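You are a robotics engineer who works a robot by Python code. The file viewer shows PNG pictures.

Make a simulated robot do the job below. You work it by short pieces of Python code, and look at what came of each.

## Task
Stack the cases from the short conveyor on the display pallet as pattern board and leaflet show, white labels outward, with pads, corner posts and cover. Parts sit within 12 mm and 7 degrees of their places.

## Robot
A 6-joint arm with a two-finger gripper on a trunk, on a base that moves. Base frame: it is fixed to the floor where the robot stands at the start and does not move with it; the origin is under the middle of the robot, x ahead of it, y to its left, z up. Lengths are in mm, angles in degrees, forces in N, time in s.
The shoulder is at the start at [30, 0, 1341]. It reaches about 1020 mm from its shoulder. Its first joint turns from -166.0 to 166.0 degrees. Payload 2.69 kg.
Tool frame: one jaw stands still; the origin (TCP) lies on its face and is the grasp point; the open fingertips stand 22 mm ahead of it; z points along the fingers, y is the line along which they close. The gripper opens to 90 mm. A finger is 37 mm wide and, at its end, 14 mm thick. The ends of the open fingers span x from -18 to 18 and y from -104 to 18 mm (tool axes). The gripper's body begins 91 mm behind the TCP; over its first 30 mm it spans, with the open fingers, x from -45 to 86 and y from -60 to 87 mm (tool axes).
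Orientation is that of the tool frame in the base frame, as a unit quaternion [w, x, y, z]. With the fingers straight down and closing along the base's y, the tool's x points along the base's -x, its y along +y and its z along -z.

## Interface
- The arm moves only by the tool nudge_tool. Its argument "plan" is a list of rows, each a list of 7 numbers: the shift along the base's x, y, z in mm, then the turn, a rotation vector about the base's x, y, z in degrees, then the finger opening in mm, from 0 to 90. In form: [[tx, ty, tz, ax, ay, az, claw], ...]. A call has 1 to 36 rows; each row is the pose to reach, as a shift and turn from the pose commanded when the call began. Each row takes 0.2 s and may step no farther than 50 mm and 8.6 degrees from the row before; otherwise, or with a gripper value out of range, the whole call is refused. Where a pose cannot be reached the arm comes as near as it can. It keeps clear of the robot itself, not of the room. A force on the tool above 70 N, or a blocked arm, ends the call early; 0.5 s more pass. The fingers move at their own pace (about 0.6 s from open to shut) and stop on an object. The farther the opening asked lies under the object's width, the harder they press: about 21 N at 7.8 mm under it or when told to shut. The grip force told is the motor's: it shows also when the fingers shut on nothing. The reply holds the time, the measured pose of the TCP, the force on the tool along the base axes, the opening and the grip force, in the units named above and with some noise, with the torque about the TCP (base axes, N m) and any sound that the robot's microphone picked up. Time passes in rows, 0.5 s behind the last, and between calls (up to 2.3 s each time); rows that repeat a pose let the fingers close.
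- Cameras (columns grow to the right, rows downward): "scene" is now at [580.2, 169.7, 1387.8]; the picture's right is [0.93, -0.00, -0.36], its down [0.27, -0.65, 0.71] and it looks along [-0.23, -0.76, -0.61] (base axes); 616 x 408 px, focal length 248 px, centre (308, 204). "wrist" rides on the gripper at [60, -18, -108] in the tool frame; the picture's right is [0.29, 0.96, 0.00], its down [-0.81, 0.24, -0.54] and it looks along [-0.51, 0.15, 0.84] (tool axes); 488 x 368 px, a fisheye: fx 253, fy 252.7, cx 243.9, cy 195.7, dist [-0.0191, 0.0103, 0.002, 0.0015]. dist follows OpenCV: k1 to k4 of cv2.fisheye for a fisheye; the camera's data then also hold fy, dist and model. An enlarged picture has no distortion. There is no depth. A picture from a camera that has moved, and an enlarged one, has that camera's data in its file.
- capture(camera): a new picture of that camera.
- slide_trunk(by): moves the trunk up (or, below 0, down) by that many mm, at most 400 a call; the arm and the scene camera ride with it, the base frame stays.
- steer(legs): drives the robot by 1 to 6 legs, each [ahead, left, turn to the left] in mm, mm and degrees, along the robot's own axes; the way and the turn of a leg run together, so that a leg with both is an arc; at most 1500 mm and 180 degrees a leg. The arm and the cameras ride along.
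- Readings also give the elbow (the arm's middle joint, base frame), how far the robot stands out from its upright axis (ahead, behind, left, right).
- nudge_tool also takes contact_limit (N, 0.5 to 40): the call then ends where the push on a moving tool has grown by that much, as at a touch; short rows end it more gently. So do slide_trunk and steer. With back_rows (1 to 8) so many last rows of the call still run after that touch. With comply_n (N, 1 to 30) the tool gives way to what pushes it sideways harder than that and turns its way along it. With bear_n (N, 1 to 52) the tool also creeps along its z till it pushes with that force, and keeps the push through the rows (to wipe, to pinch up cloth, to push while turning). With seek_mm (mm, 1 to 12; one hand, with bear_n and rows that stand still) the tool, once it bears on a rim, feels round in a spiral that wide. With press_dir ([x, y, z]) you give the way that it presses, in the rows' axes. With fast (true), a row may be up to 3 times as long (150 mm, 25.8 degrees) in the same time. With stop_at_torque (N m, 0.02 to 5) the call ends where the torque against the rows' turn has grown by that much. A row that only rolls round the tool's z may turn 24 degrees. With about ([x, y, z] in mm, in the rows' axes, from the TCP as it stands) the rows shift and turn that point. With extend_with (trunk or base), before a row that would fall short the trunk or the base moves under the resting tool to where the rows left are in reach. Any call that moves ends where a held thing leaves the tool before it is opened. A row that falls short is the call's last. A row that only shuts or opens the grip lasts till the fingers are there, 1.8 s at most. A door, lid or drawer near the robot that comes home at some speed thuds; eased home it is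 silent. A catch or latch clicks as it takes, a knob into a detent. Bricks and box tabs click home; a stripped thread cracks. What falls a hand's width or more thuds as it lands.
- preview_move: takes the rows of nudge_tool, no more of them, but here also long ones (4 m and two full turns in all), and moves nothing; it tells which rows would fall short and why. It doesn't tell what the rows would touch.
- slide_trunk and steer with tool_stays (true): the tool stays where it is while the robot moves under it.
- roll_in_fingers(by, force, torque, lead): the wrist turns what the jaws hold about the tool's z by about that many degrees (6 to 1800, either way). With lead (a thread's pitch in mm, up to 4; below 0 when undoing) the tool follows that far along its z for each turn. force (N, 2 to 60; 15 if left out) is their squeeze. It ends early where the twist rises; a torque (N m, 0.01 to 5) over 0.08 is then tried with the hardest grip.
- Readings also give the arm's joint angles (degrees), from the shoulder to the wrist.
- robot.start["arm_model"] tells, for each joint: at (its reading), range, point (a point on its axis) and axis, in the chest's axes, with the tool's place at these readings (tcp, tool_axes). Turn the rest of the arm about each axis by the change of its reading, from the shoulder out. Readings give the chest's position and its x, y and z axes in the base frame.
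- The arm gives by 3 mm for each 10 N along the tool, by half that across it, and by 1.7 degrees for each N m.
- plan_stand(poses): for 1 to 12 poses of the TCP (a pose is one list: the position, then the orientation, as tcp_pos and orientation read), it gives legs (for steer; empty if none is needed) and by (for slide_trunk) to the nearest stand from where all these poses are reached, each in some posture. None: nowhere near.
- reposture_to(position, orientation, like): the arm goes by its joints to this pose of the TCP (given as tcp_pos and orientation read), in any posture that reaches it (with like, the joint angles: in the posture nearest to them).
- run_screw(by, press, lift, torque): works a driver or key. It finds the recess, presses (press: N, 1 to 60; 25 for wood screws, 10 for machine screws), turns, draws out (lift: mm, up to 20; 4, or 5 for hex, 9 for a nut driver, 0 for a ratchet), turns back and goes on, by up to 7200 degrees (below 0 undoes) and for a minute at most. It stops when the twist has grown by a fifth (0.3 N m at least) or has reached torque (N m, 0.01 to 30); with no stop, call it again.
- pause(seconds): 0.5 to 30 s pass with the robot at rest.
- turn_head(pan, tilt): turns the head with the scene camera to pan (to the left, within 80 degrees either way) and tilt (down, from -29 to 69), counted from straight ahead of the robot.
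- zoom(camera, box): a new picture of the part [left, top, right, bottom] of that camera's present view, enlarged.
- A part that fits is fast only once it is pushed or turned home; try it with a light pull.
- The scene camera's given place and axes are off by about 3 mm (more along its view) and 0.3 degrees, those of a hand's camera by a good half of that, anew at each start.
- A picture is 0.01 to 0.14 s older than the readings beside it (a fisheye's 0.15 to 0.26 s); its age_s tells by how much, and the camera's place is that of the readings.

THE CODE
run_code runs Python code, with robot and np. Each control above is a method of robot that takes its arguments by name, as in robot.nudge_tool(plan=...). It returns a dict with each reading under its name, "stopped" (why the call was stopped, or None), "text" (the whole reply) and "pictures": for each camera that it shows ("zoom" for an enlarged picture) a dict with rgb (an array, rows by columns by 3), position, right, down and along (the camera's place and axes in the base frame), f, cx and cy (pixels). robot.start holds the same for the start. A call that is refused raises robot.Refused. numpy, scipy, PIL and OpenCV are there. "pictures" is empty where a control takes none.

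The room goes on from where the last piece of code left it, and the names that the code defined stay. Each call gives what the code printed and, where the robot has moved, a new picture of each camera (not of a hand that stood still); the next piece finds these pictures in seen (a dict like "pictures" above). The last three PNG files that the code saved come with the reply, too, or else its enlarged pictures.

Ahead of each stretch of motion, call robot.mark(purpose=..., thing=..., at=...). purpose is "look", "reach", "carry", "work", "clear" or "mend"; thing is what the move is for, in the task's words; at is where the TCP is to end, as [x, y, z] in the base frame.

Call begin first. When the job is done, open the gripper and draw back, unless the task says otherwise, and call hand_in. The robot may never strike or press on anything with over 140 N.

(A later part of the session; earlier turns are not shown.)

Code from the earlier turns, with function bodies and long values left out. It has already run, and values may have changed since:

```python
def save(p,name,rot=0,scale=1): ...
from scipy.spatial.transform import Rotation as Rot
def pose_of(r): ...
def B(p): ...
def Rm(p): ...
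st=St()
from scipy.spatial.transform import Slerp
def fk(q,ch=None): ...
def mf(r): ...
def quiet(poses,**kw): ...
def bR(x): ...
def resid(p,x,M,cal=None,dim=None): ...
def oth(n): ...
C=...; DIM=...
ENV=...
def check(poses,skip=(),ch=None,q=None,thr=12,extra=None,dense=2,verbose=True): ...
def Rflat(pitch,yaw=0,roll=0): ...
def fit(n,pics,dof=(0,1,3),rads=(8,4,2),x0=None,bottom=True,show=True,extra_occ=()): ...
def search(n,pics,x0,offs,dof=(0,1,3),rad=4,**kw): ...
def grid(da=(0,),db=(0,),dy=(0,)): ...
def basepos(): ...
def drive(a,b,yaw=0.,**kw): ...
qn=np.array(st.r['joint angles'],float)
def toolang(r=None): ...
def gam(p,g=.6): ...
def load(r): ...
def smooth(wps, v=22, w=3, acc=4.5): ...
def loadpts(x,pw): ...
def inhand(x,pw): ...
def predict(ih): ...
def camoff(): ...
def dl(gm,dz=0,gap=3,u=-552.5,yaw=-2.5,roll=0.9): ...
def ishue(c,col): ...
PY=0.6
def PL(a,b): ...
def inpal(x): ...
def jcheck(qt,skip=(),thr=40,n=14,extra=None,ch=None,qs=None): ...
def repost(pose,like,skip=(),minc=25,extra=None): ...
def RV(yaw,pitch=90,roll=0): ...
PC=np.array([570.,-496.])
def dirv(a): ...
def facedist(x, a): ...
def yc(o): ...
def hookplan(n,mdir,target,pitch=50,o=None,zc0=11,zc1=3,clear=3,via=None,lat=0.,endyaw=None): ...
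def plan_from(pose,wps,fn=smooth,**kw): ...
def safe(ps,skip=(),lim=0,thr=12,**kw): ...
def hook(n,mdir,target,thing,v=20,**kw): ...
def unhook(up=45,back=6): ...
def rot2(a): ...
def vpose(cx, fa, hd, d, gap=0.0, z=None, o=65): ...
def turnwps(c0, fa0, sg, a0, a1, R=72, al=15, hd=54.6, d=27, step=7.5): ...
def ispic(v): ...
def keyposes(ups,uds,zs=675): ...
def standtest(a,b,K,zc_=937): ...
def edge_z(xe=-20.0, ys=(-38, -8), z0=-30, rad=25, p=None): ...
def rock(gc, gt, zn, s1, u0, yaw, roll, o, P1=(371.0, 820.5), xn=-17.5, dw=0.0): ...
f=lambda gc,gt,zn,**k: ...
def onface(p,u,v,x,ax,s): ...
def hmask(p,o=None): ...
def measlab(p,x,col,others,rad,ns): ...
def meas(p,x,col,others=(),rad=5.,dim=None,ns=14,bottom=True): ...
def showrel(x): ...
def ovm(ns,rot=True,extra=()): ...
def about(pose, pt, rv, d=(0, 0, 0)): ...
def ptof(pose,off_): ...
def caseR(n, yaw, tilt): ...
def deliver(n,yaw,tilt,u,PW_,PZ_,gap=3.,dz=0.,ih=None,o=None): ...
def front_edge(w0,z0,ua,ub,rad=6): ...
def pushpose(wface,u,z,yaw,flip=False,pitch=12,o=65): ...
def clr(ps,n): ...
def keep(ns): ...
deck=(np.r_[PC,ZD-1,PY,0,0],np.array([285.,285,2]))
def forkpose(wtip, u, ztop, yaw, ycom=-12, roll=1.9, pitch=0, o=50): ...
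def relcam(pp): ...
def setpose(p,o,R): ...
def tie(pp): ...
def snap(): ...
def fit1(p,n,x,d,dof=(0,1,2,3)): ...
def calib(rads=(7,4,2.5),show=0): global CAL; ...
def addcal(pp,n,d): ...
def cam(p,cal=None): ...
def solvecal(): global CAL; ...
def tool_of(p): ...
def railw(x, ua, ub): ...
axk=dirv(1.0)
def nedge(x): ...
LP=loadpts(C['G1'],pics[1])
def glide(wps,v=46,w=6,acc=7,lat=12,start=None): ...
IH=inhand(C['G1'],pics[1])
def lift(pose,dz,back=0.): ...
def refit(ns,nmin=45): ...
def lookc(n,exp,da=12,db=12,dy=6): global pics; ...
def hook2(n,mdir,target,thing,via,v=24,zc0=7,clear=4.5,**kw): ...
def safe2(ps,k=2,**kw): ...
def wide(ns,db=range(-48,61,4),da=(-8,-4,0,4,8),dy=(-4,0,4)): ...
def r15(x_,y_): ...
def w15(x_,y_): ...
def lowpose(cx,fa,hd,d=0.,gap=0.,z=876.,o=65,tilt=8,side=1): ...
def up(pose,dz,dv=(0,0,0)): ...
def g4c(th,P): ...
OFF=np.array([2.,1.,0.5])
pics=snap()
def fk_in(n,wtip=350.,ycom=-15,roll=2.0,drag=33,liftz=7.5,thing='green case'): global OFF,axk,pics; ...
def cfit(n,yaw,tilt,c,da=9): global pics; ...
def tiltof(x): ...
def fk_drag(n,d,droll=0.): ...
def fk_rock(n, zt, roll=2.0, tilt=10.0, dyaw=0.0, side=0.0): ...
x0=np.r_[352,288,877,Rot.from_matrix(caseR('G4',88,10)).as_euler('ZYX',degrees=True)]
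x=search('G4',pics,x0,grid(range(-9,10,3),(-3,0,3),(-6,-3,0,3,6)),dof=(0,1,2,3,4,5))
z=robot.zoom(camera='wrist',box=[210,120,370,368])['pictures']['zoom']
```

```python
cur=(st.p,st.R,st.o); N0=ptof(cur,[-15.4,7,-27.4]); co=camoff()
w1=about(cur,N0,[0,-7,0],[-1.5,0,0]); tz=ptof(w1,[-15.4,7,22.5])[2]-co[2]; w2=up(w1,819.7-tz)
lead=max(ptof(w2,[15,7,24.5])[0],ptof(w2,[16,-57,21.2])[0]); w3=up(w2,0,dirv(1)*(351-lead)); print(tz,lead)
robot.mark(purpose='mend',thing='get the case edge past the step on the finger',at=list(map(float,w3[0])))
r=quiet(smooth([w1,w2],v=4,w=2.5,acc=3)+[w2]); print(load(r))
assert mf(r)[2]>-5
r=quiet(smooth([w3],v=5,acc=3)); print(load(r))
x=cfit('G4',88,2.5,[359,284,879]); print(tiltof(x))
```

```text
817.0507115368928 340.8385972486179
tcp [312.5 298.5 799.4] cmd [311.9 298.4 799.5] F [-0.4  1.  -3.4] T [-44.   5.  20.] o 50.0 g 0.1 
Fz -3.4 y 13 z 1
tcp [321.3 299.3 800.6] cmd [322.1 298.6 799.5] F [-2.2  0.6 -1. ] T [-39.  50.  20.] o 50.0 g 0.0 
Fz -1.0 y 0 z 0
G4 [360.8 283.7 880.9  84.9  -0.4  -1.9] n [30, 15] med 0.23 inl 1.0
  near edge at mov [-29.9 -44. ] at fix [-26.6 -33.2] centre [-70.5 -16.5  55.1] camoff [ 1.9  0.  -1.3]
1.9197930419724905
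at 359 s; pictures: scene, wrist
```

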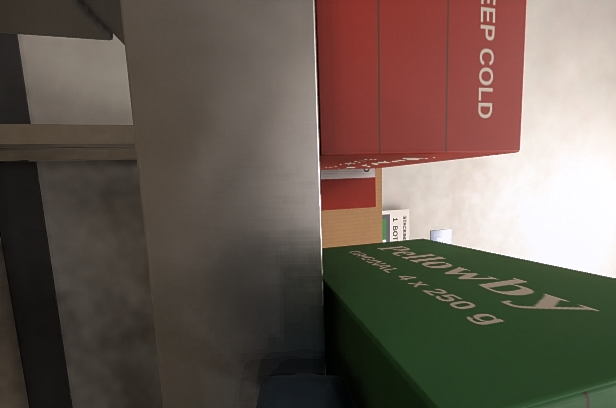

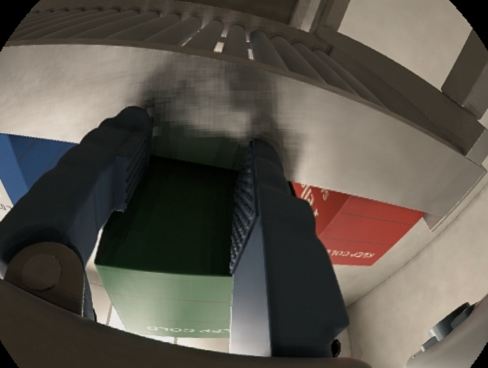

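```python
cur=(st.p,st.R,st.o); T0=ptof(cur,[-15.4,7,22.5]); axk=dirv(-1.5)
w1=about(cur,T0,np.array([0,11,0])+dirv(4)*1.0,[0,0,8]); w2=up(w1,0,-axk*13)
pa=smooth([w1],v=6,w=3.5,acc=4); pb=plan_from(pa[-1],[w2],v=6,acc=3)
robot.mark(purpose='carry',thing='green case',at=list(map(float,w2[0])))
r=quiet(pa+[pa[-1]]+pb); print(load(r),toolang())
x=cfit('G4',88,-3,[354,285,884]); print(tiltof(x))
```

```text
tcp [306.2 300.1 810.1] cmd [305.6 299.2 811.3] F [ 0.5 -0.1 -7.3] T [-80.   5.  20.] o 50.0 g 0.2 
Fz -7.3 y 11 z 1 [ 4.6 -0.9  3.2]
G4 [354.4 283.8 884.3  86.5  -0.8   2.8] n [34, 15] med 0.15 inl 0.98
  near edge at mov [-22.6 -42.5] at fix [-19.8 -33.5] centre [-73.7 -15.2  49.6] camoff [ 1.  -0.1  0.5]
-2.7202023294121864
at 361 s; pictures: scene, wrist
```

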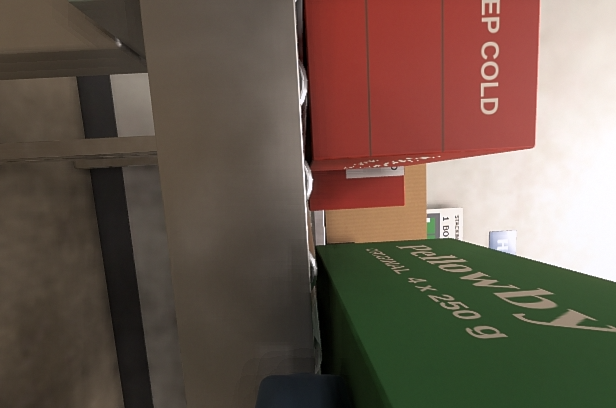

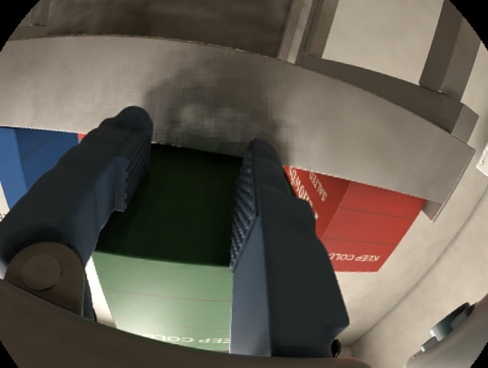

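```python
x=fk_drag('G4',12,0.0)
assert nedge(x)(20)[2]<-28.5
x=fk_rock('G4',-51,tilt=12.); print(tiltof(x),edge_z(z0=-45))
```

```text
tcp [293.6 300.  809. ] cmd [293.6 299.6 811.3] F [ 3.2 -0.8 -7.8] T [-85. -76. -10.] o 50.0 g 0.0 
Fz -7.8 y 11 z -10
G4 [345.1 285.6 883.3  89.1  -0.2   3.1] n [36, 16] med 0.12 inl 0.98
  near edge at mov [-23.3 -37.4] at fix [-19.9 -31.4] centre [-73.5 -13.3  52.9] camoff [1.5 0.7 1.4]
adv 19.6 lead 342.3
tcp [314.8 299.6 790.3] cmd [315.  299.7 790.9] F [-0.7  0.7 -3.7] T [ -95. -201.   10.] o 50.0 g 0.1 
Fz -3.7 y 26 z -54 [ 4.6 -6.2  1.4]
G4 [323.  283.1 873.8  93.8   2.  -13.3] n [14, 5] med 0.05 inl 1.0
  near edge at mov [-16.5 -57.2] at fix [-12.6 -56.5] centre [-81.9 -15.7  17.8] camoff [ 2.1 -0.5  0.1]
13.405799915304845 [-53.75, -49.75]
at 365 s; pictures: scene, wrist
```

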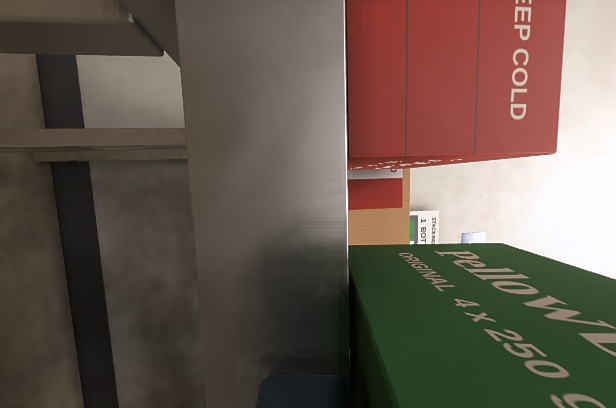

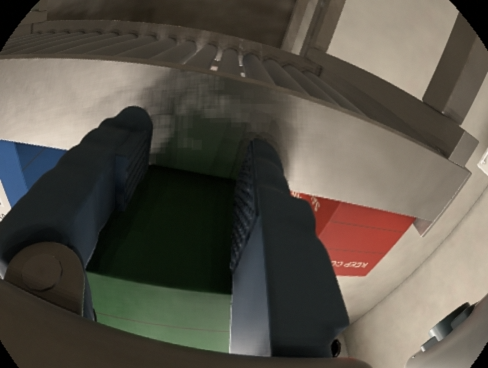

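```python
def cfit(n,yaw,tilt,c,da=9,new=True,dts=(-3,0,3),dys=(-5,0,5)):
    global pics
    if new: pics=snap()
    best=None
    for dt in dts:
        for dy in dys:
            x0=np.r_[c,Rot.from_matrix(caseR(n,yaw+dy,tilt+dt)).as_euler('ZYX',degrees=True)]
            x=search(n,pics,x0,grid(range(-da,da+1,3),(-3,0,3)),dof=(0,1,2,3,4,5),show=False).copy()
            k=sum(np.sum(np.abs(resid(p,x,M))<.8) for p in pics for M in [meas(p,x,n[0],oth(n),2)] if len(M))
            if best is None or k>best[0]: best=(k,x)
    x=C[n]=best[1]; print(n,x,'inliers',best[0],'tilt',round(tiltof(x),1)); showrel(x); return x
import time; t0=time.time()
x=cfit('G4',87,10,[330,285,875],new=False); ovm(['G4']); print(time.time()-t0)
```

```text
G4 [332.  284.5 878.2  90.4   0.2 -10.7] inliers 39 tilt 10.7
  near edge at mov [-22.5 -53.4] at fix [-20.  -48.7] centre [-85.3 -15.   27.3] camoff [ 2.1 -0.5  0.1]
12.532696008682251
at 365 s; pictures: a.png, b.png
```

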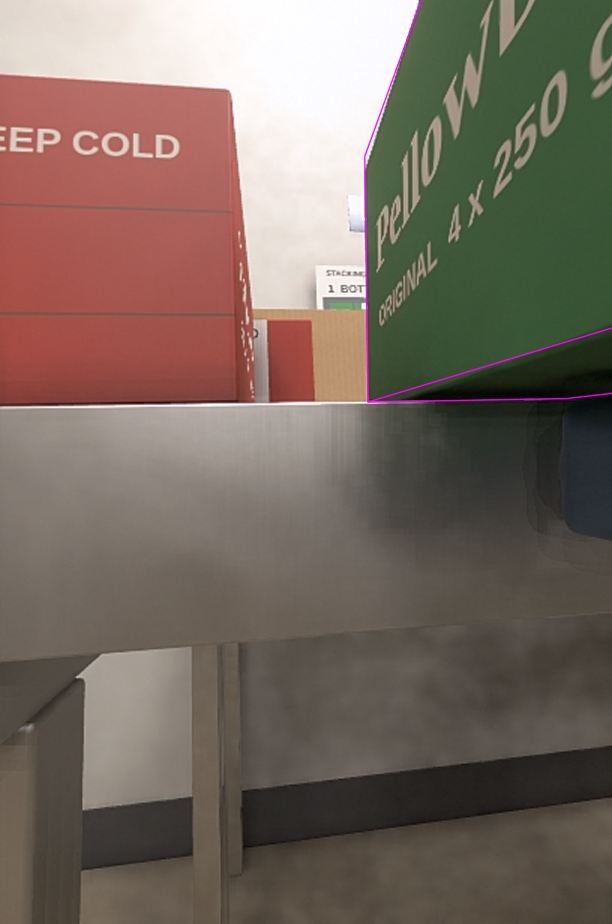

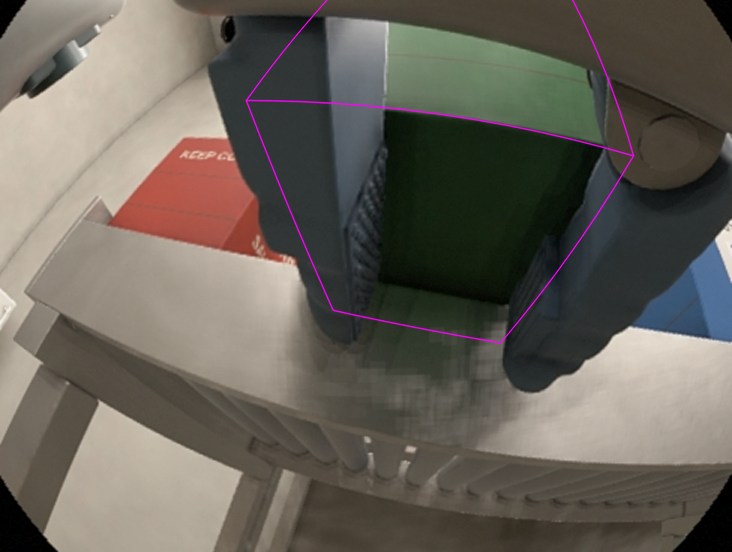

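```python
def fk_lift(n,adv=0.,tilt=22.,dp=3.5,RE=(352.7,817.6),lim=350.5):
    x=C[n]; e=nedge(x)(7); cur=(st.p,st.R,st.o); ta=toolang(); co=camoff(); W=[]
    if adv: cur=up(cur,adv*.1,dirv(ta[0]-3)*adv); W=[cur]; e=e-[0,0,adv]
    N0=ptof(cur,[e[0],7,e[2]]); w1=about(cur,N0,[0,-(tilt-2+ta[1]),0])
    lead=max(ptof(w1,[15,7,24.5])[0],ptof(w1,[16,-57,21.2])[0]); s2=np.hypot(RE[0]+co[0]-N0[0],RE[1]+co[2]-N0[2])
    Nw=min(N0[0]+lim-lead,RE[0]+co[0]-s2*np.cos(np.radians(tilt))-1); Nz=RE[1]+co[2]-(RE[0]+co[0]-Nw)*np.tan(np.radians(tilt))
    d=np.array([Nw-N0[0],0,Nz-N0[2]]); w1=up(w1,0,d); w2=about(w1,N0+d,[0,-(2+dp+1),0],[-2,0,0]); w3=up(w2,17,[-9,0,0]); print('shift',d)
    pa=smooth(W,v=4,acc=3) if W else []; pa+=plan_from(pa[-1] if pa else cur,[w1,w2,w3],v=8,w=2.8,acc=3); safe(pa,skip=(n,'conv'))
    r=quiet(pa+[pa[-1]]*2); print(load(r),toolang())
    hd=facedist(x,180)[0]; g=np.radians(tilt+1); N=N0+d+[-11,0,15]-co
    return cfit(n,x[3],tilt+1,[N[0]+hd*np.cos(g)-58.25*np.sin(g),x[1],N[2]+hd*np.sin(g)+58.25*np.cos(g)],dts=(-2,1),dys=(-2,2),da=6)
x=fk_lift('G4',adv=4); ovm(['G4'])
```

```text
shift [ -0.6   0.  -25.2]
rows 16 ikerr 268.7 jmargin 10 minJ5 37 maxdq 72 qend [ -8.  55.   0.  12.  42. -38. -41.] near {}
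Traceback (most recent call last):
  File "code175", line 12, in <module>
    x=fk_lift('G4',adv=4); ovm(['G4'])
  File "code175", line 8, in fk_lift
    pa=smooth(W,v=4,acc=3) if W else []; pa+=plan_from(pa[-1] if pa else cur,[w1,w2,w3],v=8,w=2.8,acc=3); safe(pa,skip=(n,'conv'))
                                                                                                          ~~~~^^^^^^^^^^^^^^^^^^^^
  File "code81", line 21, in safe
    if c['err']>1 or c['jm']<1.5 or c['j5']<10 or c['dq']>25 or bad: raise RuntimeError('path check failed')
                                                                     ^^^^^^^^^^^^^^^^^^^^^^^^^^^^^^^^^^^^^^^
RuntimeError: path check failed
at 365 s; pictures: none, as the robot has not moved
```

```python
T0=np.array(robot.start['arm_model']['tcp'],float)
print(fk(qn)[0],pose_of(st.r)[0])
x=fk_lift('G4',adv=4); ovm(['G4'])
```

```text
[421.  -97.2 793.3] [ 422.9 -100.1  790.3]
shift [ -0.6   0.  -25.2]
rows 16 ikerr 0.0 jmargin 22 minJ5 74 maxdq 3 qend [-49.  75.   0.  75.  38. -93. -20.] near {}
tcp [307.1 299.3 800.1] cmd [309.1 299.8 803. ] F [ -0.2   0.2 -11.2] T [ 179. -165.  -10.] o 50.0 g 0.3 
Fz -11.2 y -16 z -15 [  4.8 -26.1   0.1]
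G4 [295.  285.7 878.7  87.1  -1.3 -22.6] inliers 38 tilt 22.6
  near edge at mov [-24.3 -69.1] at fix [-21.6 -60.8] centre [-75.1 -11.4  23.2] camoff [2.6 1.5 1.9]
at 369 s; pictures: scene, wrist, a.png, b.png
```

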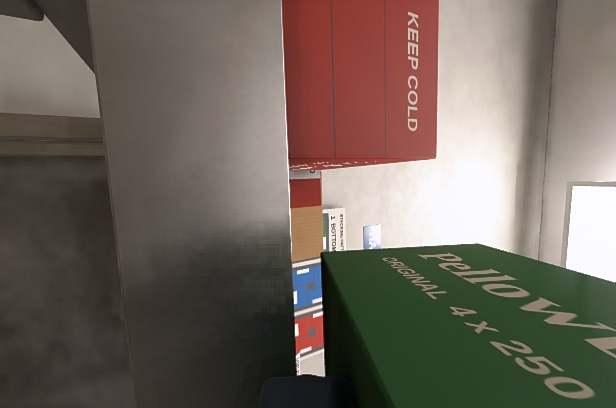

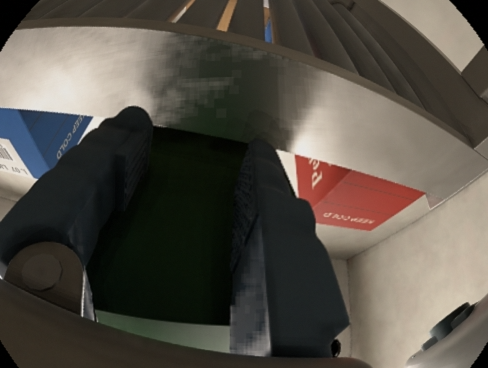

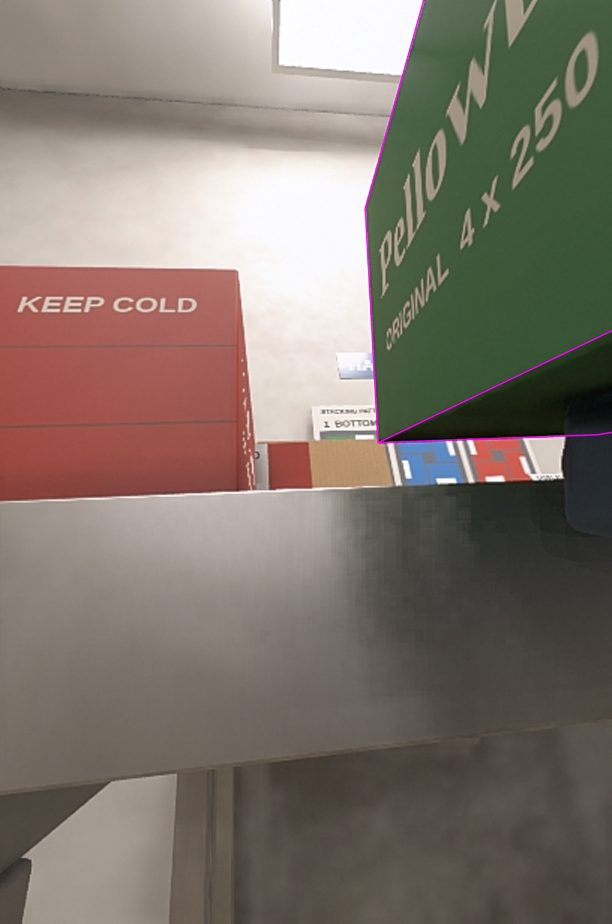

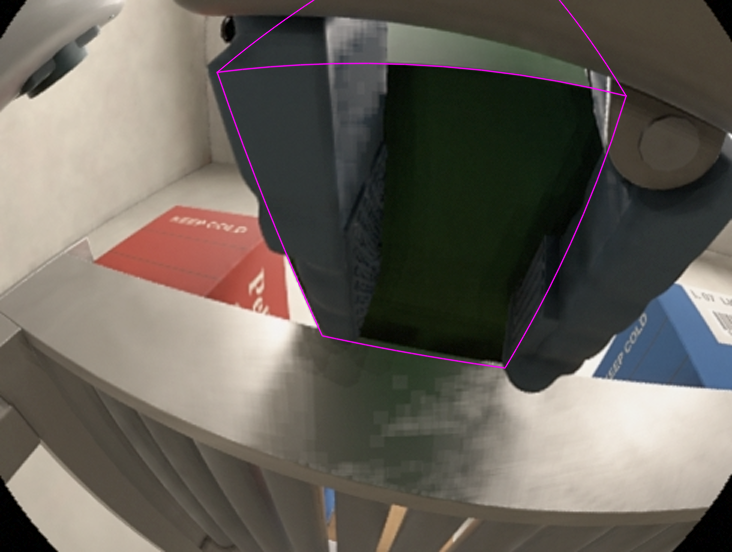

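```python
def fk_carry(n,yaw,u,PWe,PZe,tilt,thing,zc_=985,gap=12,dz=24):
    global IH,LP,OFF,pics
    IH=inhand(C[n],pics[1]); LP=loadpts(C[n],pics[1]); OFF=np.array([2.5,2.,1.8]); o=st.o
    d0=deliver(n,yaw,tilt,u,PWe,PZe,gap=gap,dz=dz); p0=Rm(st.p); pe=Rm(d0[0]); Rc_=Rot.from_rotvec(B([np.radians(2.5),0,0]))*d0[1]; Rh=Slerp([0,1],Rot.concatenate([st.R,Rc_]))(.5)
    wp=[(B(p0+[-16,-6,50]),Rh,o),(B([284,p0[1]-70,min(zc_,p0[2]+125)]),Rc_,o)]
    if p0[1]>60: wp.append((B([285,-40,zc_]),Rc_,o))
    wp+=[(B([290,-290,zc_]),Rc_,o),(B([min(305,pe[0]-20),max(pe[1]+35,-520),max(zc_-55,pe[2]+45)]),Rc_,o)]
    if pe[2]<800: wp.append((B([pe[0]-18,pe[1],pe[2]+120]),Rc_,o))
    pa=glide(wp+[d0],v=48,acc=8,lat=16); assert len(pa)<=36
    safe(pa,skip=(n,),extra=LP,thr=15,lim=3)
    robot.mark(purpose='carry',thing=thing,at=list(map(float,pa[-1][0]))); r=quiet(pa); print(load(r),toolang())
    pics=snap(); x=search(n,pics,predict(IH),grid(range(-9,10,3),(-3,0,3),(-3,0,3)),dof=(0,1,2,3,4,5)); showrel(x); IH=inhand(x,pics[1]); OFF=camoff(); return x
ENV['pallet'][0][:3]=[571.5,-497,648.5]
x=fk_carry('G4',90.6,-587,393,676,16,'green case'); ovm(['G4','G1'],extra=[ENV['pallet']]); front_edge(393,676,-430,-660)
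sv=C['G1'].copy(); xg=fit('G1',pics,dof=(0,1,2),rads=(6,3,2)); C['G1']=sv
```

```text
rows 33 ikerr 0.0 jmargin 14 minJ5 89 maxdq 7 qend [ 43.  89.   0.  63. -48. -92.  21.] near {'conv': (13.4, 'mov', 0), 'pallet': (6.3, 'mov', 32), 'G1': (5.9, 'load', 32)}
tcp [ 351.1 -574.2  667.4] cmd [ 350.8 -573.5  670.5] F [  0.7   0.3 -11.8] T [131. -74.  40.] o 50.7 g 1.3 
Fz -11.8 y -11 z -6 [  8.3 -19.9   0.2]
G4 [ 347.  -587.1  746.    89.9   -0.8  -16.6] n [39, 15] med 0.17 inl 1.0
  near edge at mov [-23.6 -70.6] at fix [-21.1 -61.3] centre [-74.9 -11.2  22.4] camoff [0.9 1.7 2.5]
edge [400.  677.6] [9, 5] 0.18
G1 [ 486.3 -440.8  734.7    0.1    0.     0. ] n [49, 26] med 0.18 inl 0.99
at 376 s; pictures: scene, wrist, a.png, b.png
```

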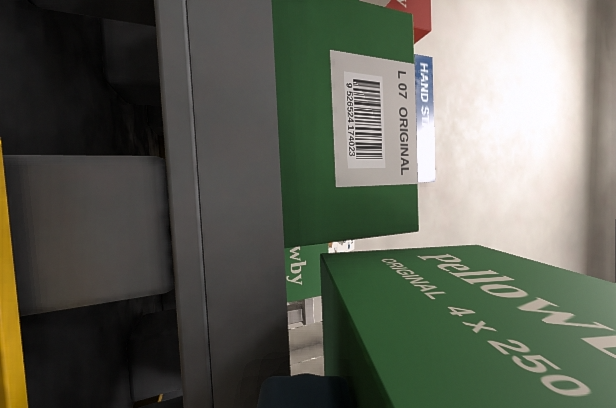

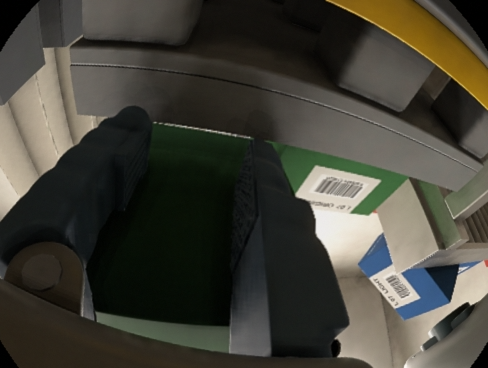

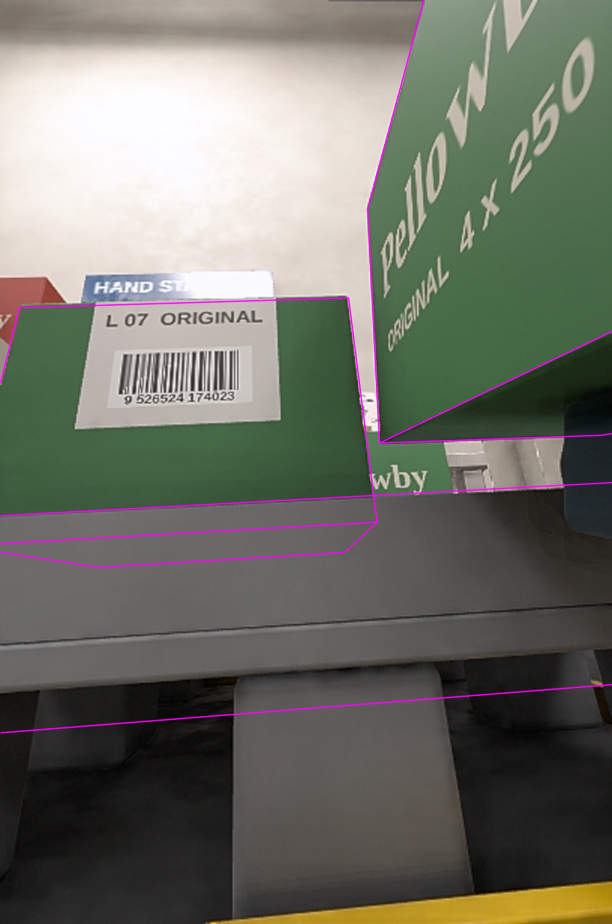

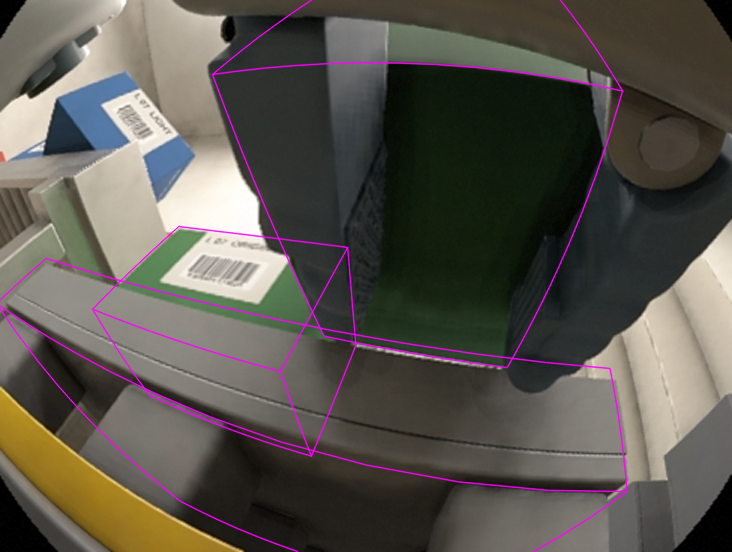

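```python
def fk_land(n,yaw,u,PWe,PZe,tilts,thing):
    wp=[deliver(n,yaw,g,u,PWe,PZe,gap=gp,dz=dz) for g,gp,dz in tilts]
    pa=smooth(wp,v=8,w=2.5,acc=3); check(pa,skip=(n,),thr=6)
    robot.mark(purpose='carry',thing=thing,at=list(map(float,pa[-1][0]))); r=quiet(pa+[pa[-1]]); print(load(r),toolang())
    c=predict(IH)[:3]; return cfit(n,yaw,2,[c[0]-4,u,PZe+58],dts=(-2,1),dys=(-2,1),da=9)
x=fk_land('G4',90.6,-586,394,676.5,[(13,4,9),(8,3,2),(4,3,-1.5),(0,3,-3.5)],'green case'); ovm(['G4','G1'])
```

```text
rows 10 ikerr 0.0 jmargin 24 minJ5 77 maxdq 2 qend [ 43.  81.   0.  71. -54. -77.  23.] near {'pallet': (-1.6, 'mov', 4)}
tcp [ 361.4 -576.2  658.2] cmd [ 361.3 -573.7  658. ] F [-2.4 -1.3 -3.8] T [ 45. -77. -30.] o 50.0 g 0.1 
Fz -3.8 y -12 z -20 [ 8.9 -3.6  2. ]
G4 [ 377.1 -586.1  732.6   91.3   -1.4   -0.2] inliers 15 tilt 0.2
  near edge at mov [-20.9 -71.4] at fix [-19.7 -62.9] centre [-73.4 -10.2  20.9] camoff [ 2.1  2.2 -0.4]
at 378 s; pictures: scene, wrist, a.png, b.png
```

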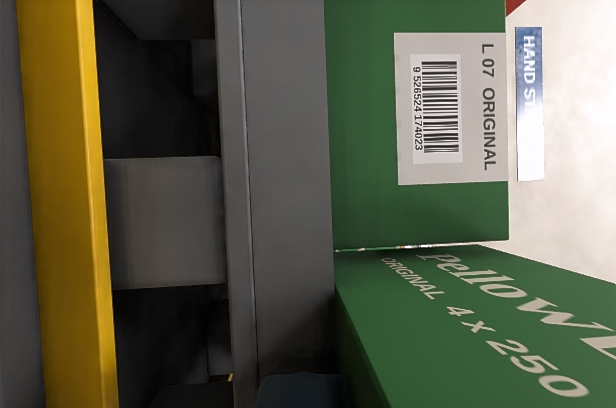

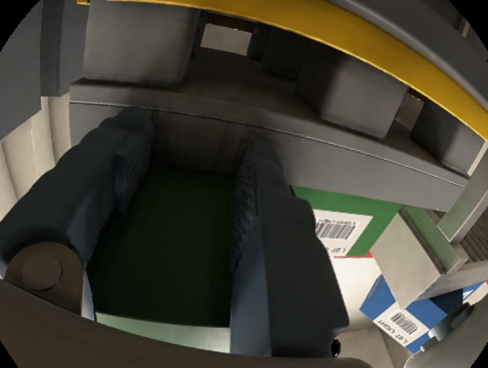

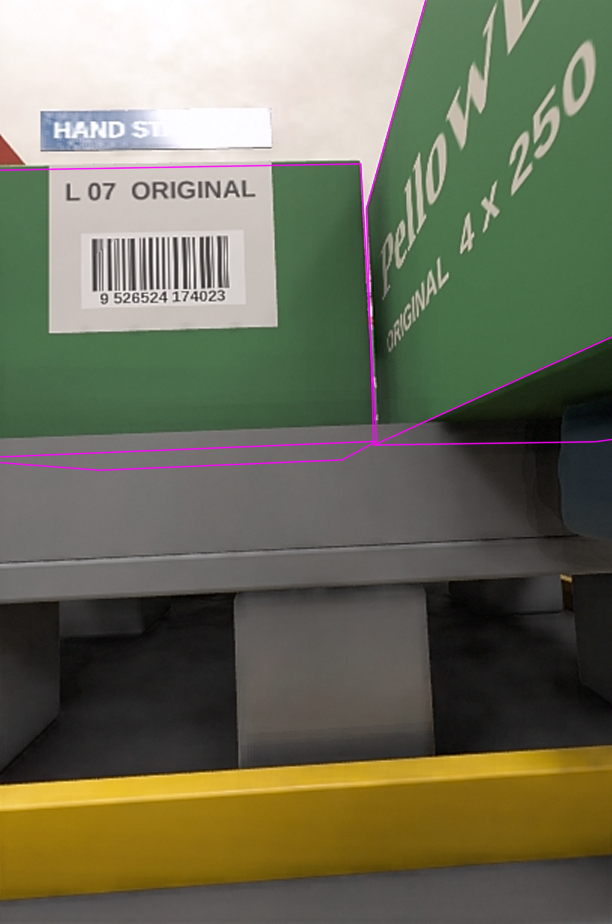

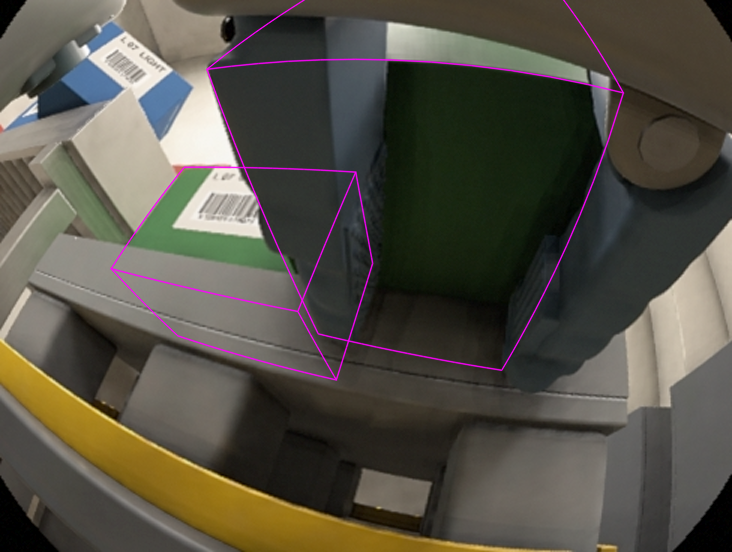

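```python
def fk_walk(n,d,thing,yaw=0.6,liftz=None):
    global pics
    x=C[n]; e=nedge(x)(7); cur=(st.p,st.R,st.o); axp=dirv(yaw); ta=toolang(); N0=ptof(cur,[e[0],7,e[2]]); tl=max(0,tiltof(x)); s_=facedist(x,180)[0]+20
    w1=about(cur,N0,[0,-ta[1],0],[-1,0,s_*np.sin(np.radians(tl))*.7]); w2=up(w1,0,-axp*d)
    zb=N0[2]+s_*np.sin(np.radians(tl)); w3=up(w2,zb+5.5-ptof(w2,[-15.4,7,22])[2]); w4=up(w3,0,axp*(d+0.5))
    robot.mark(purpose='work',thing='walk the '+thing+' onto the stack',at=list(map(float,w4[0])))
    r=quiet(smooth([w1,w2],v=10,w=2.5,acc=4)); pics=snap(); ez=edge_z(z0=e[2]+d*.6,xe=e[0]); print(load(r),ez,'expected',e[2]+d)
    assert max(ez)>e[2]+d*.5
    pb=smooth([w3],v=7,w=2.5,acc=5); pc=plan_from(pb[-1],[w4],v=10,acc=4)
    r=quiet(pb+[pb[-1]]+pc); print(load(r),toolang())
    return cfit(n,x[3],-2.5,x[:3]+axp*(d+4)+[0,0,4],dts=(-1,1),dys=(-2,1),da=9)
x=fk_walk('G4',34,'green case'); ovm(['G4','G1'])
```

```text
tcp [ 324.6 -574.9  653.4] cmd [ 325.2 -574.1  654.2] F [ 1.2  0.4 -1.3] T [-27. -42. -20.] o 50.0 g 0.1 
Fz -1.3 y 21 z -32 [-36.531612031020046, -31.531612031020046] expected -28.93161203102005
tcp [ 359.7 -574.8  663.3] cmd [ 359.7 -573.7  664.2] F [-0.7 -0.3 -5.5] T [ -62. -186.  -30.] o 50.0 g 0.0 
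Fz -5.5 y 11 z -34 [8.9 0.  2.4]
G4 [ 412.4 -591.   739.9   89.8    0.5    1. ] inliers 34 tilt -1.0
  near edge at mov [-22.2 -37.9] at fix [-19.  -27.7] centre [-77.1 -20.6  51.9] camoff [2.  1.8 0.5]
at 383 s; pictures: scene, wrist, a.png, b.png
```

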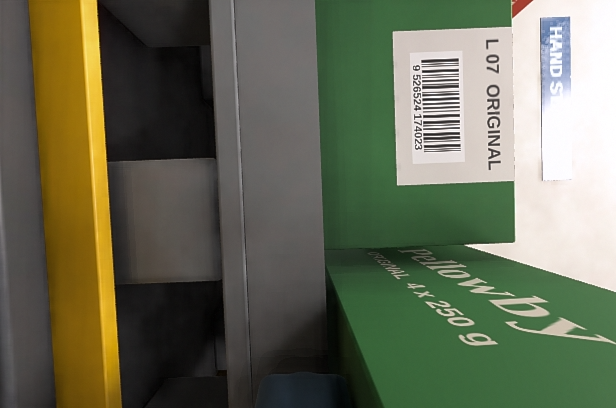

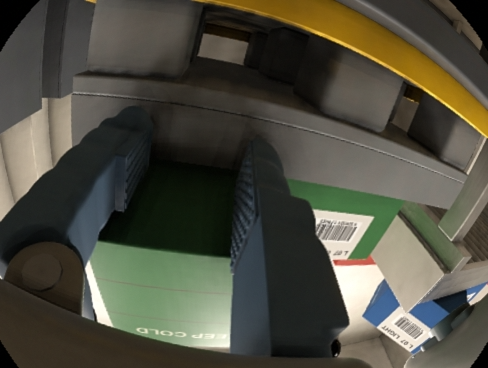

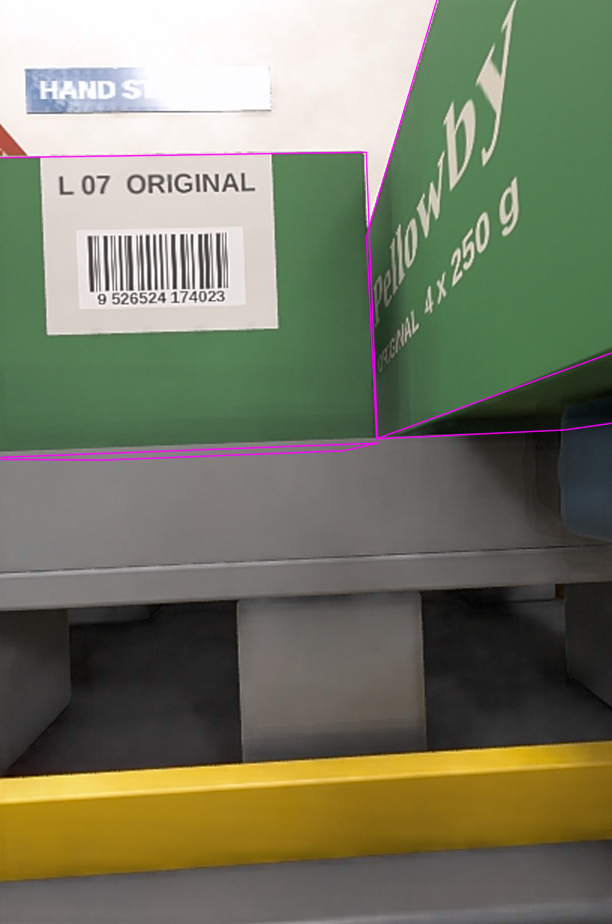

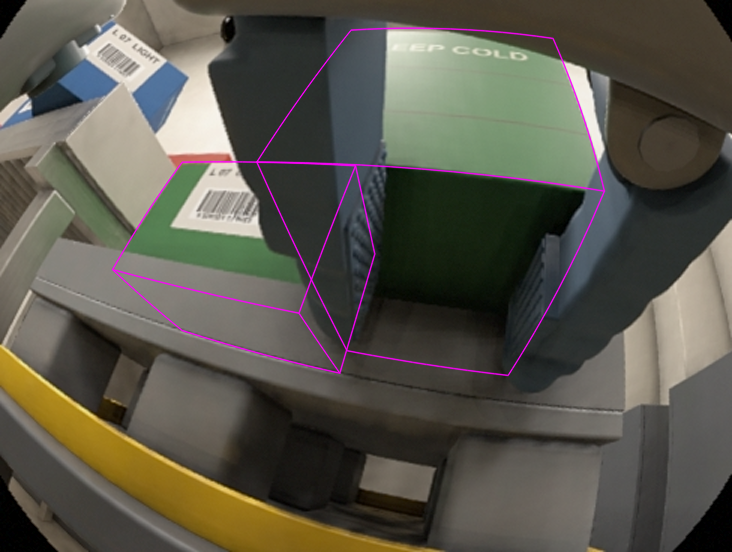

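```python
def fk_off(n,zs,flip=False,pitch=0,hz=29.,drop=11,thing='case'):
    # set the case down, draw the fork out and come up in front of its near face
    x=C[n]; tl=tiltof(x); x=np.array([x[0]+58*np.sin(np.radians(tl)),x[1],zs+58.25,x[3],0,0]); C[n]=x; hd,fa=facedist(x,180); y0=fa-180; y0=(y0+180)%360-180
    nf=x[:3]+dirv(fa)*hd; cur=(st.p,st.R,st.o); tip=max(ptof(cur,[0,7,24.5])[0],ptof(cur,[0,-57,21.2])[0])-OFF[0]
    w1=up(cur,-drop,[-1,0,0]); w2=up(cur,-drop,[nf[0]-13-tip,0,0]); w2=(w2[0],w2[1],55)
    pa=smooth([w1],v=8,acc=5); pb=glide([w2,pushpose(nf[0]-15,nf[1],zs+hz*.5,y0,pitch=pitch),pushpose(nf[0]-9,nf[1],zs+hz,y0,pitch=pitch)],v=26,acc=9,start=pa[-1])
    c_=clr(pa+pb,n); assert min(c_[4:])>=-1,c_
    robot.mark(purpose='clear',thing=thing,at=list(map(float,pb[-1][0]))); r=quiet(pa+pb); return nf,y0
OFF=np.array([2.,2.,0.]); nf,y0=fk_off('G4',676,thing='green case')
pc=glide([pushpose(nf[0]+2,nf[1],705,y0,pitch=0),pushpose(380,-585,705,1.5,pitch=0),pushpose(417,-581.5,705,0.6,pitch=0)],v=16,acc=5); safe(pc,skip=('G4',),thr=15)
robot.mark(purpose='work',thing='push the green case to its place',at=list(map(float,pc[-1][0]))); r=quiet(pc)
pics=snap(); x=search('G4',pics,np.array([499,-583,734,90.6,0,0]),grid(range(-6,7,3),(-6,-3,0,3),(-3,0,3)),dof=(0,1,2,3)); sv=C['G1'].copy(); x2=fit('G1',pics,dof=(0,1,2,3),rads=(5,3,2)); C['G1']=sv; print(inpal(x),inpal(x2),camoff()); ovm(['G1','G4'],extra=[deck])
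```

```text
tcp [ 296.9 -555.2  705.2] cmd [ 297.3 -555.4  705. ] F [-0.1 -1.4 -0.1] T [19. 47. 20.] o 64.4 g 0.1 
rows 10 ikerr 0.0 jmargin 36 minJ5 70 maxdq 2 qend [ 38.  73.   0.  78. -49. -70.  21.] near {'pallet': (11.0, 'mov', 6)}
tcp [ 393.  -545.1  704.9] cmd [ 393.7 -546.5  705. ] F [-3.8  0.6  0.8] T [ -50.  -39. -100.] o 64.4 g 0.0 
G4 [ 498.9 -582.8  734.5   89.9    0.     0. ] n [20, 16] med 0.2 inl 1.0
G1 [ 486.  -441.1  734.2   -1.5    0.     0. ] n [50, 29] med 0.21 inl 0.99
[-72.  -86.   -0.7] [-83.4  55.8  -2.1] [ 1.8 -0.7 -0.5]
at 388 s; pictures: scene, wrist, a.png, b.png
```

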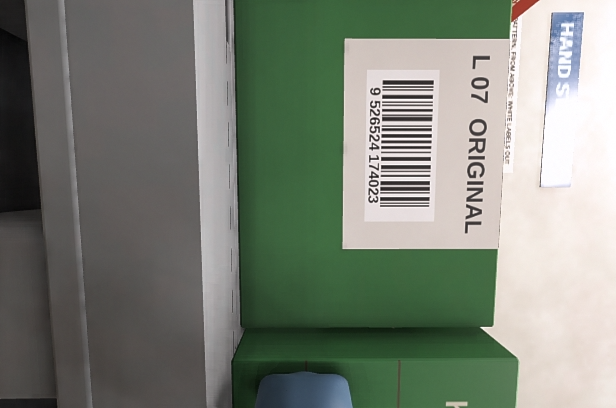

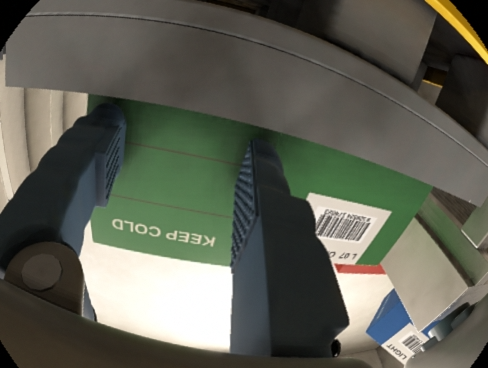

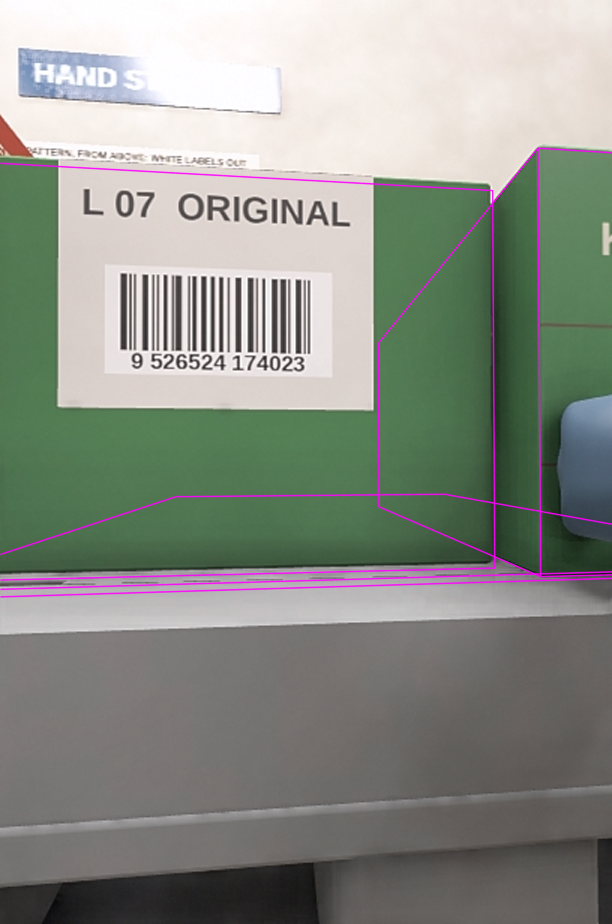

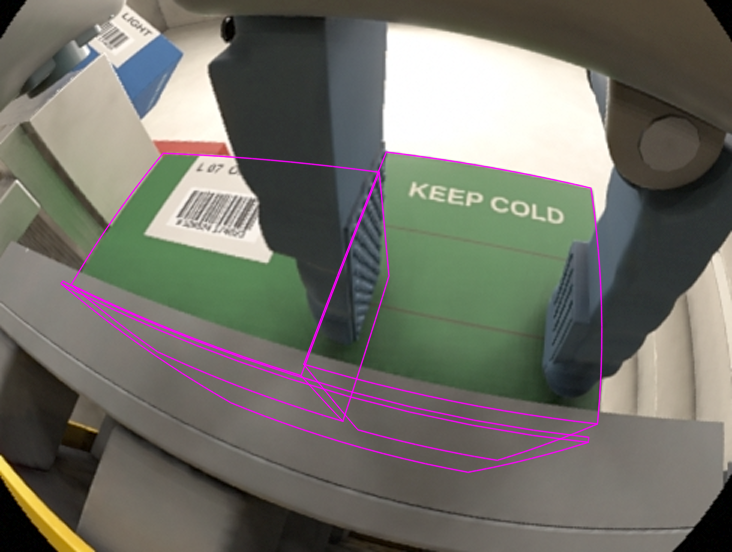

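```python
r=quiet(smooth([(st.p+B([15.3,0.8,0]),st.R,st.o)],v=6,acc=3))
pb=glide([(st.p+B([-30,0,6]),st.R,st.o),(B([300,-560,830]),Rflat(18,5),65),(B([290,-560,960]),Rflat(35,3),65)],v=42,acc=12,lat=22)
safe2(pb,thr=30)
robot.mark(purpose='clear',thing='green case',at=list(map(float,pb[-1][0]))); r=quiet(pb)
pics=snap(); C['G4']=np.array([514,-582,734,90.3,0,0.])
for n in ['G4','G1','G2','G3']:
    C[n][2]=734; x=fit(n,pics,dof=(0,1,3),rads=(5,3,2)); print('   ',inpal(x))
print(camoff()); deck=(np.r_[PC,675,PY,0,0],np.array([285.,285,1])); ovm(['G1','G3','G2','G4'],extra=[deck]); PL1=list(pics)
```

```text
tcp [ 408.6 -546.5  703.6] cmd [ 409.  -545.7  705. ] F [-3.  -0.3  2. ] T [-44. -31. -50.] o 64.4 g 0.2 
rows 9 ikerr 0.0 jmargin 45 minJ5 37 maxdq 14 qend [  42.   29.    0.   95. -105.  -37.   78.] near {'pallet': (27.5, 'mov', 0), 'G4': (29.1, 'mov', 0)}
tcp [ 290.  -559.9  961.2] cmd [ 290. -560.  960.] F [-1.   0.3 -0.2] T [-33. -14. -30.] o 64.4 g 0.1 
G4 [ 514.2 -584.1  734.    90.5    0.     0. ] n [76, 49] med 0.43 inl 0.95
    [-56.8 -87.5  -0.1]
G1 [ 485.3 -442.   734.     0.5    0.     0. ] n [89, 102] med 0.34 inl 0.9
    [-84.1  54.8  -0.1]
G2 [ 657.1 -549.8  734.   180.7    0.     0. ] n [19, 33] med 0.33 inl 0.73
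    [ 86.5 -54.7   0.1]
G3 [ 626.7 -414.1  734.   -89.2    0.     0. ] n [40, 30] med 0.19 inl 0.66
    [57.6 81.3  0.2]
[ 0.5  0.8 -1.2]
at 392 s; pictures: scene, wrist, a.png, b.png
```

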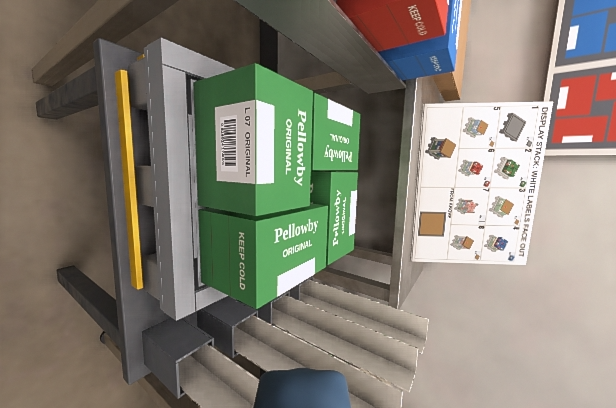

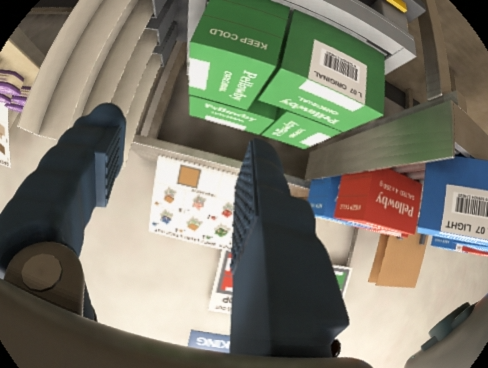

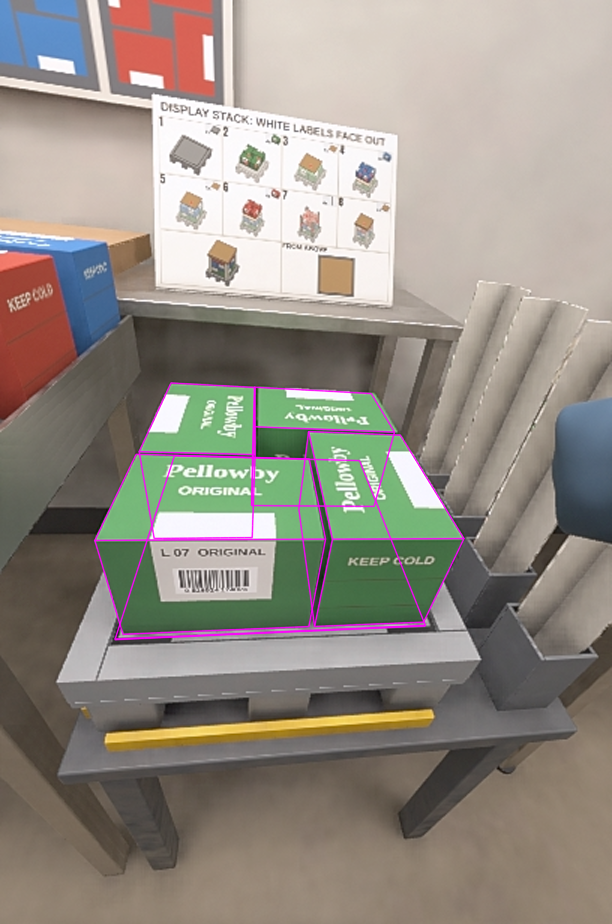

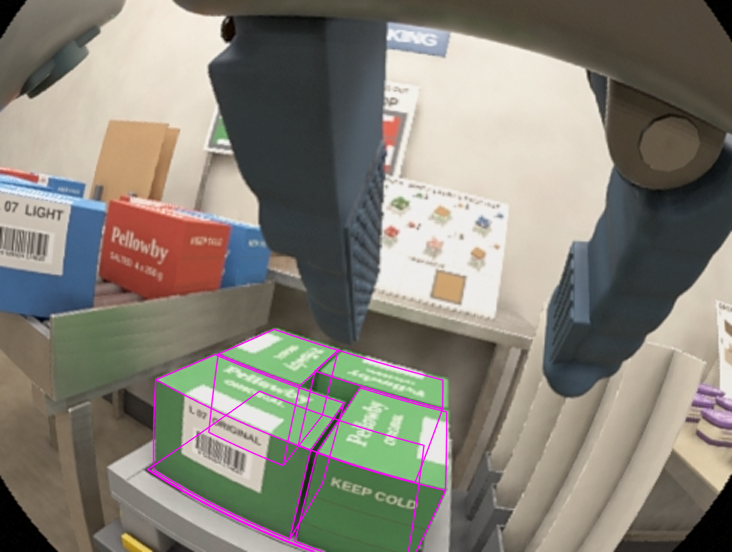

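```python
GRN={n:C[n].copy() for n in ['G1','G2','G3','G4']}
ENV['pallet']=(np.array([571.5,-498,648.5,0.6,0,0]),np.array([359.,359,55]))
OFF=np.array([-1.,-1.,0.]); x=C['B1']; hd,fa=facedist(x,232); print(hd,fa)
s0=lowpose(x,fa,hd,d=22,gap=10,side=-1); top=up(s0,115,dirv(fa)*4)
bp=basepos(); SB=np.array([28.,50.]); d_=B(np.r_[SB-bp[:2],0])
robot.mark(purpose='reach',thing='askew blue case',at=list(map(float,s0[0])))
r=repost((top[0]-d_,top[1],65),np.array([40,10,0,110,0,55,-90.]))
r=drive(*SB)
pics=snap(); wide(['B1','R2'],db=range(-8,9,4),da=(-4,0,4)); refit(['B2','B3','R3'],nmin=25); print(camoff()); ovm(list(C),rot=False)
```

```text
54.6 232.2
repost to [  52.   -1.    0.  113.    8.   70. -106.] {}
tcp [ -60.3 -475.8 1005.2] [52.8, -1.3, 0.0, 112.8, 8.3, 70.6, -107.5] 
base [31.6 47.1 -0.6] tcp [ 314.4 -244.3 1006.4] F [ 0.1 -0.2  0.1] 
B1 [ 385.2 -175.1  876.7   52.4    0.     0. ] n [87, 46] med 0.21 inl 0.95
R2 [ 603.5 -188.9  876.7  181.2    0.     0. ] n [10, 22] med 0.26 inl 1.0
B2 [417.9  36.3   1. ] 84 | B3 not seen

[-0.4 -0.5 -0.1]
at 399 s; pictures: scene, wrist, a.png, b.png
```

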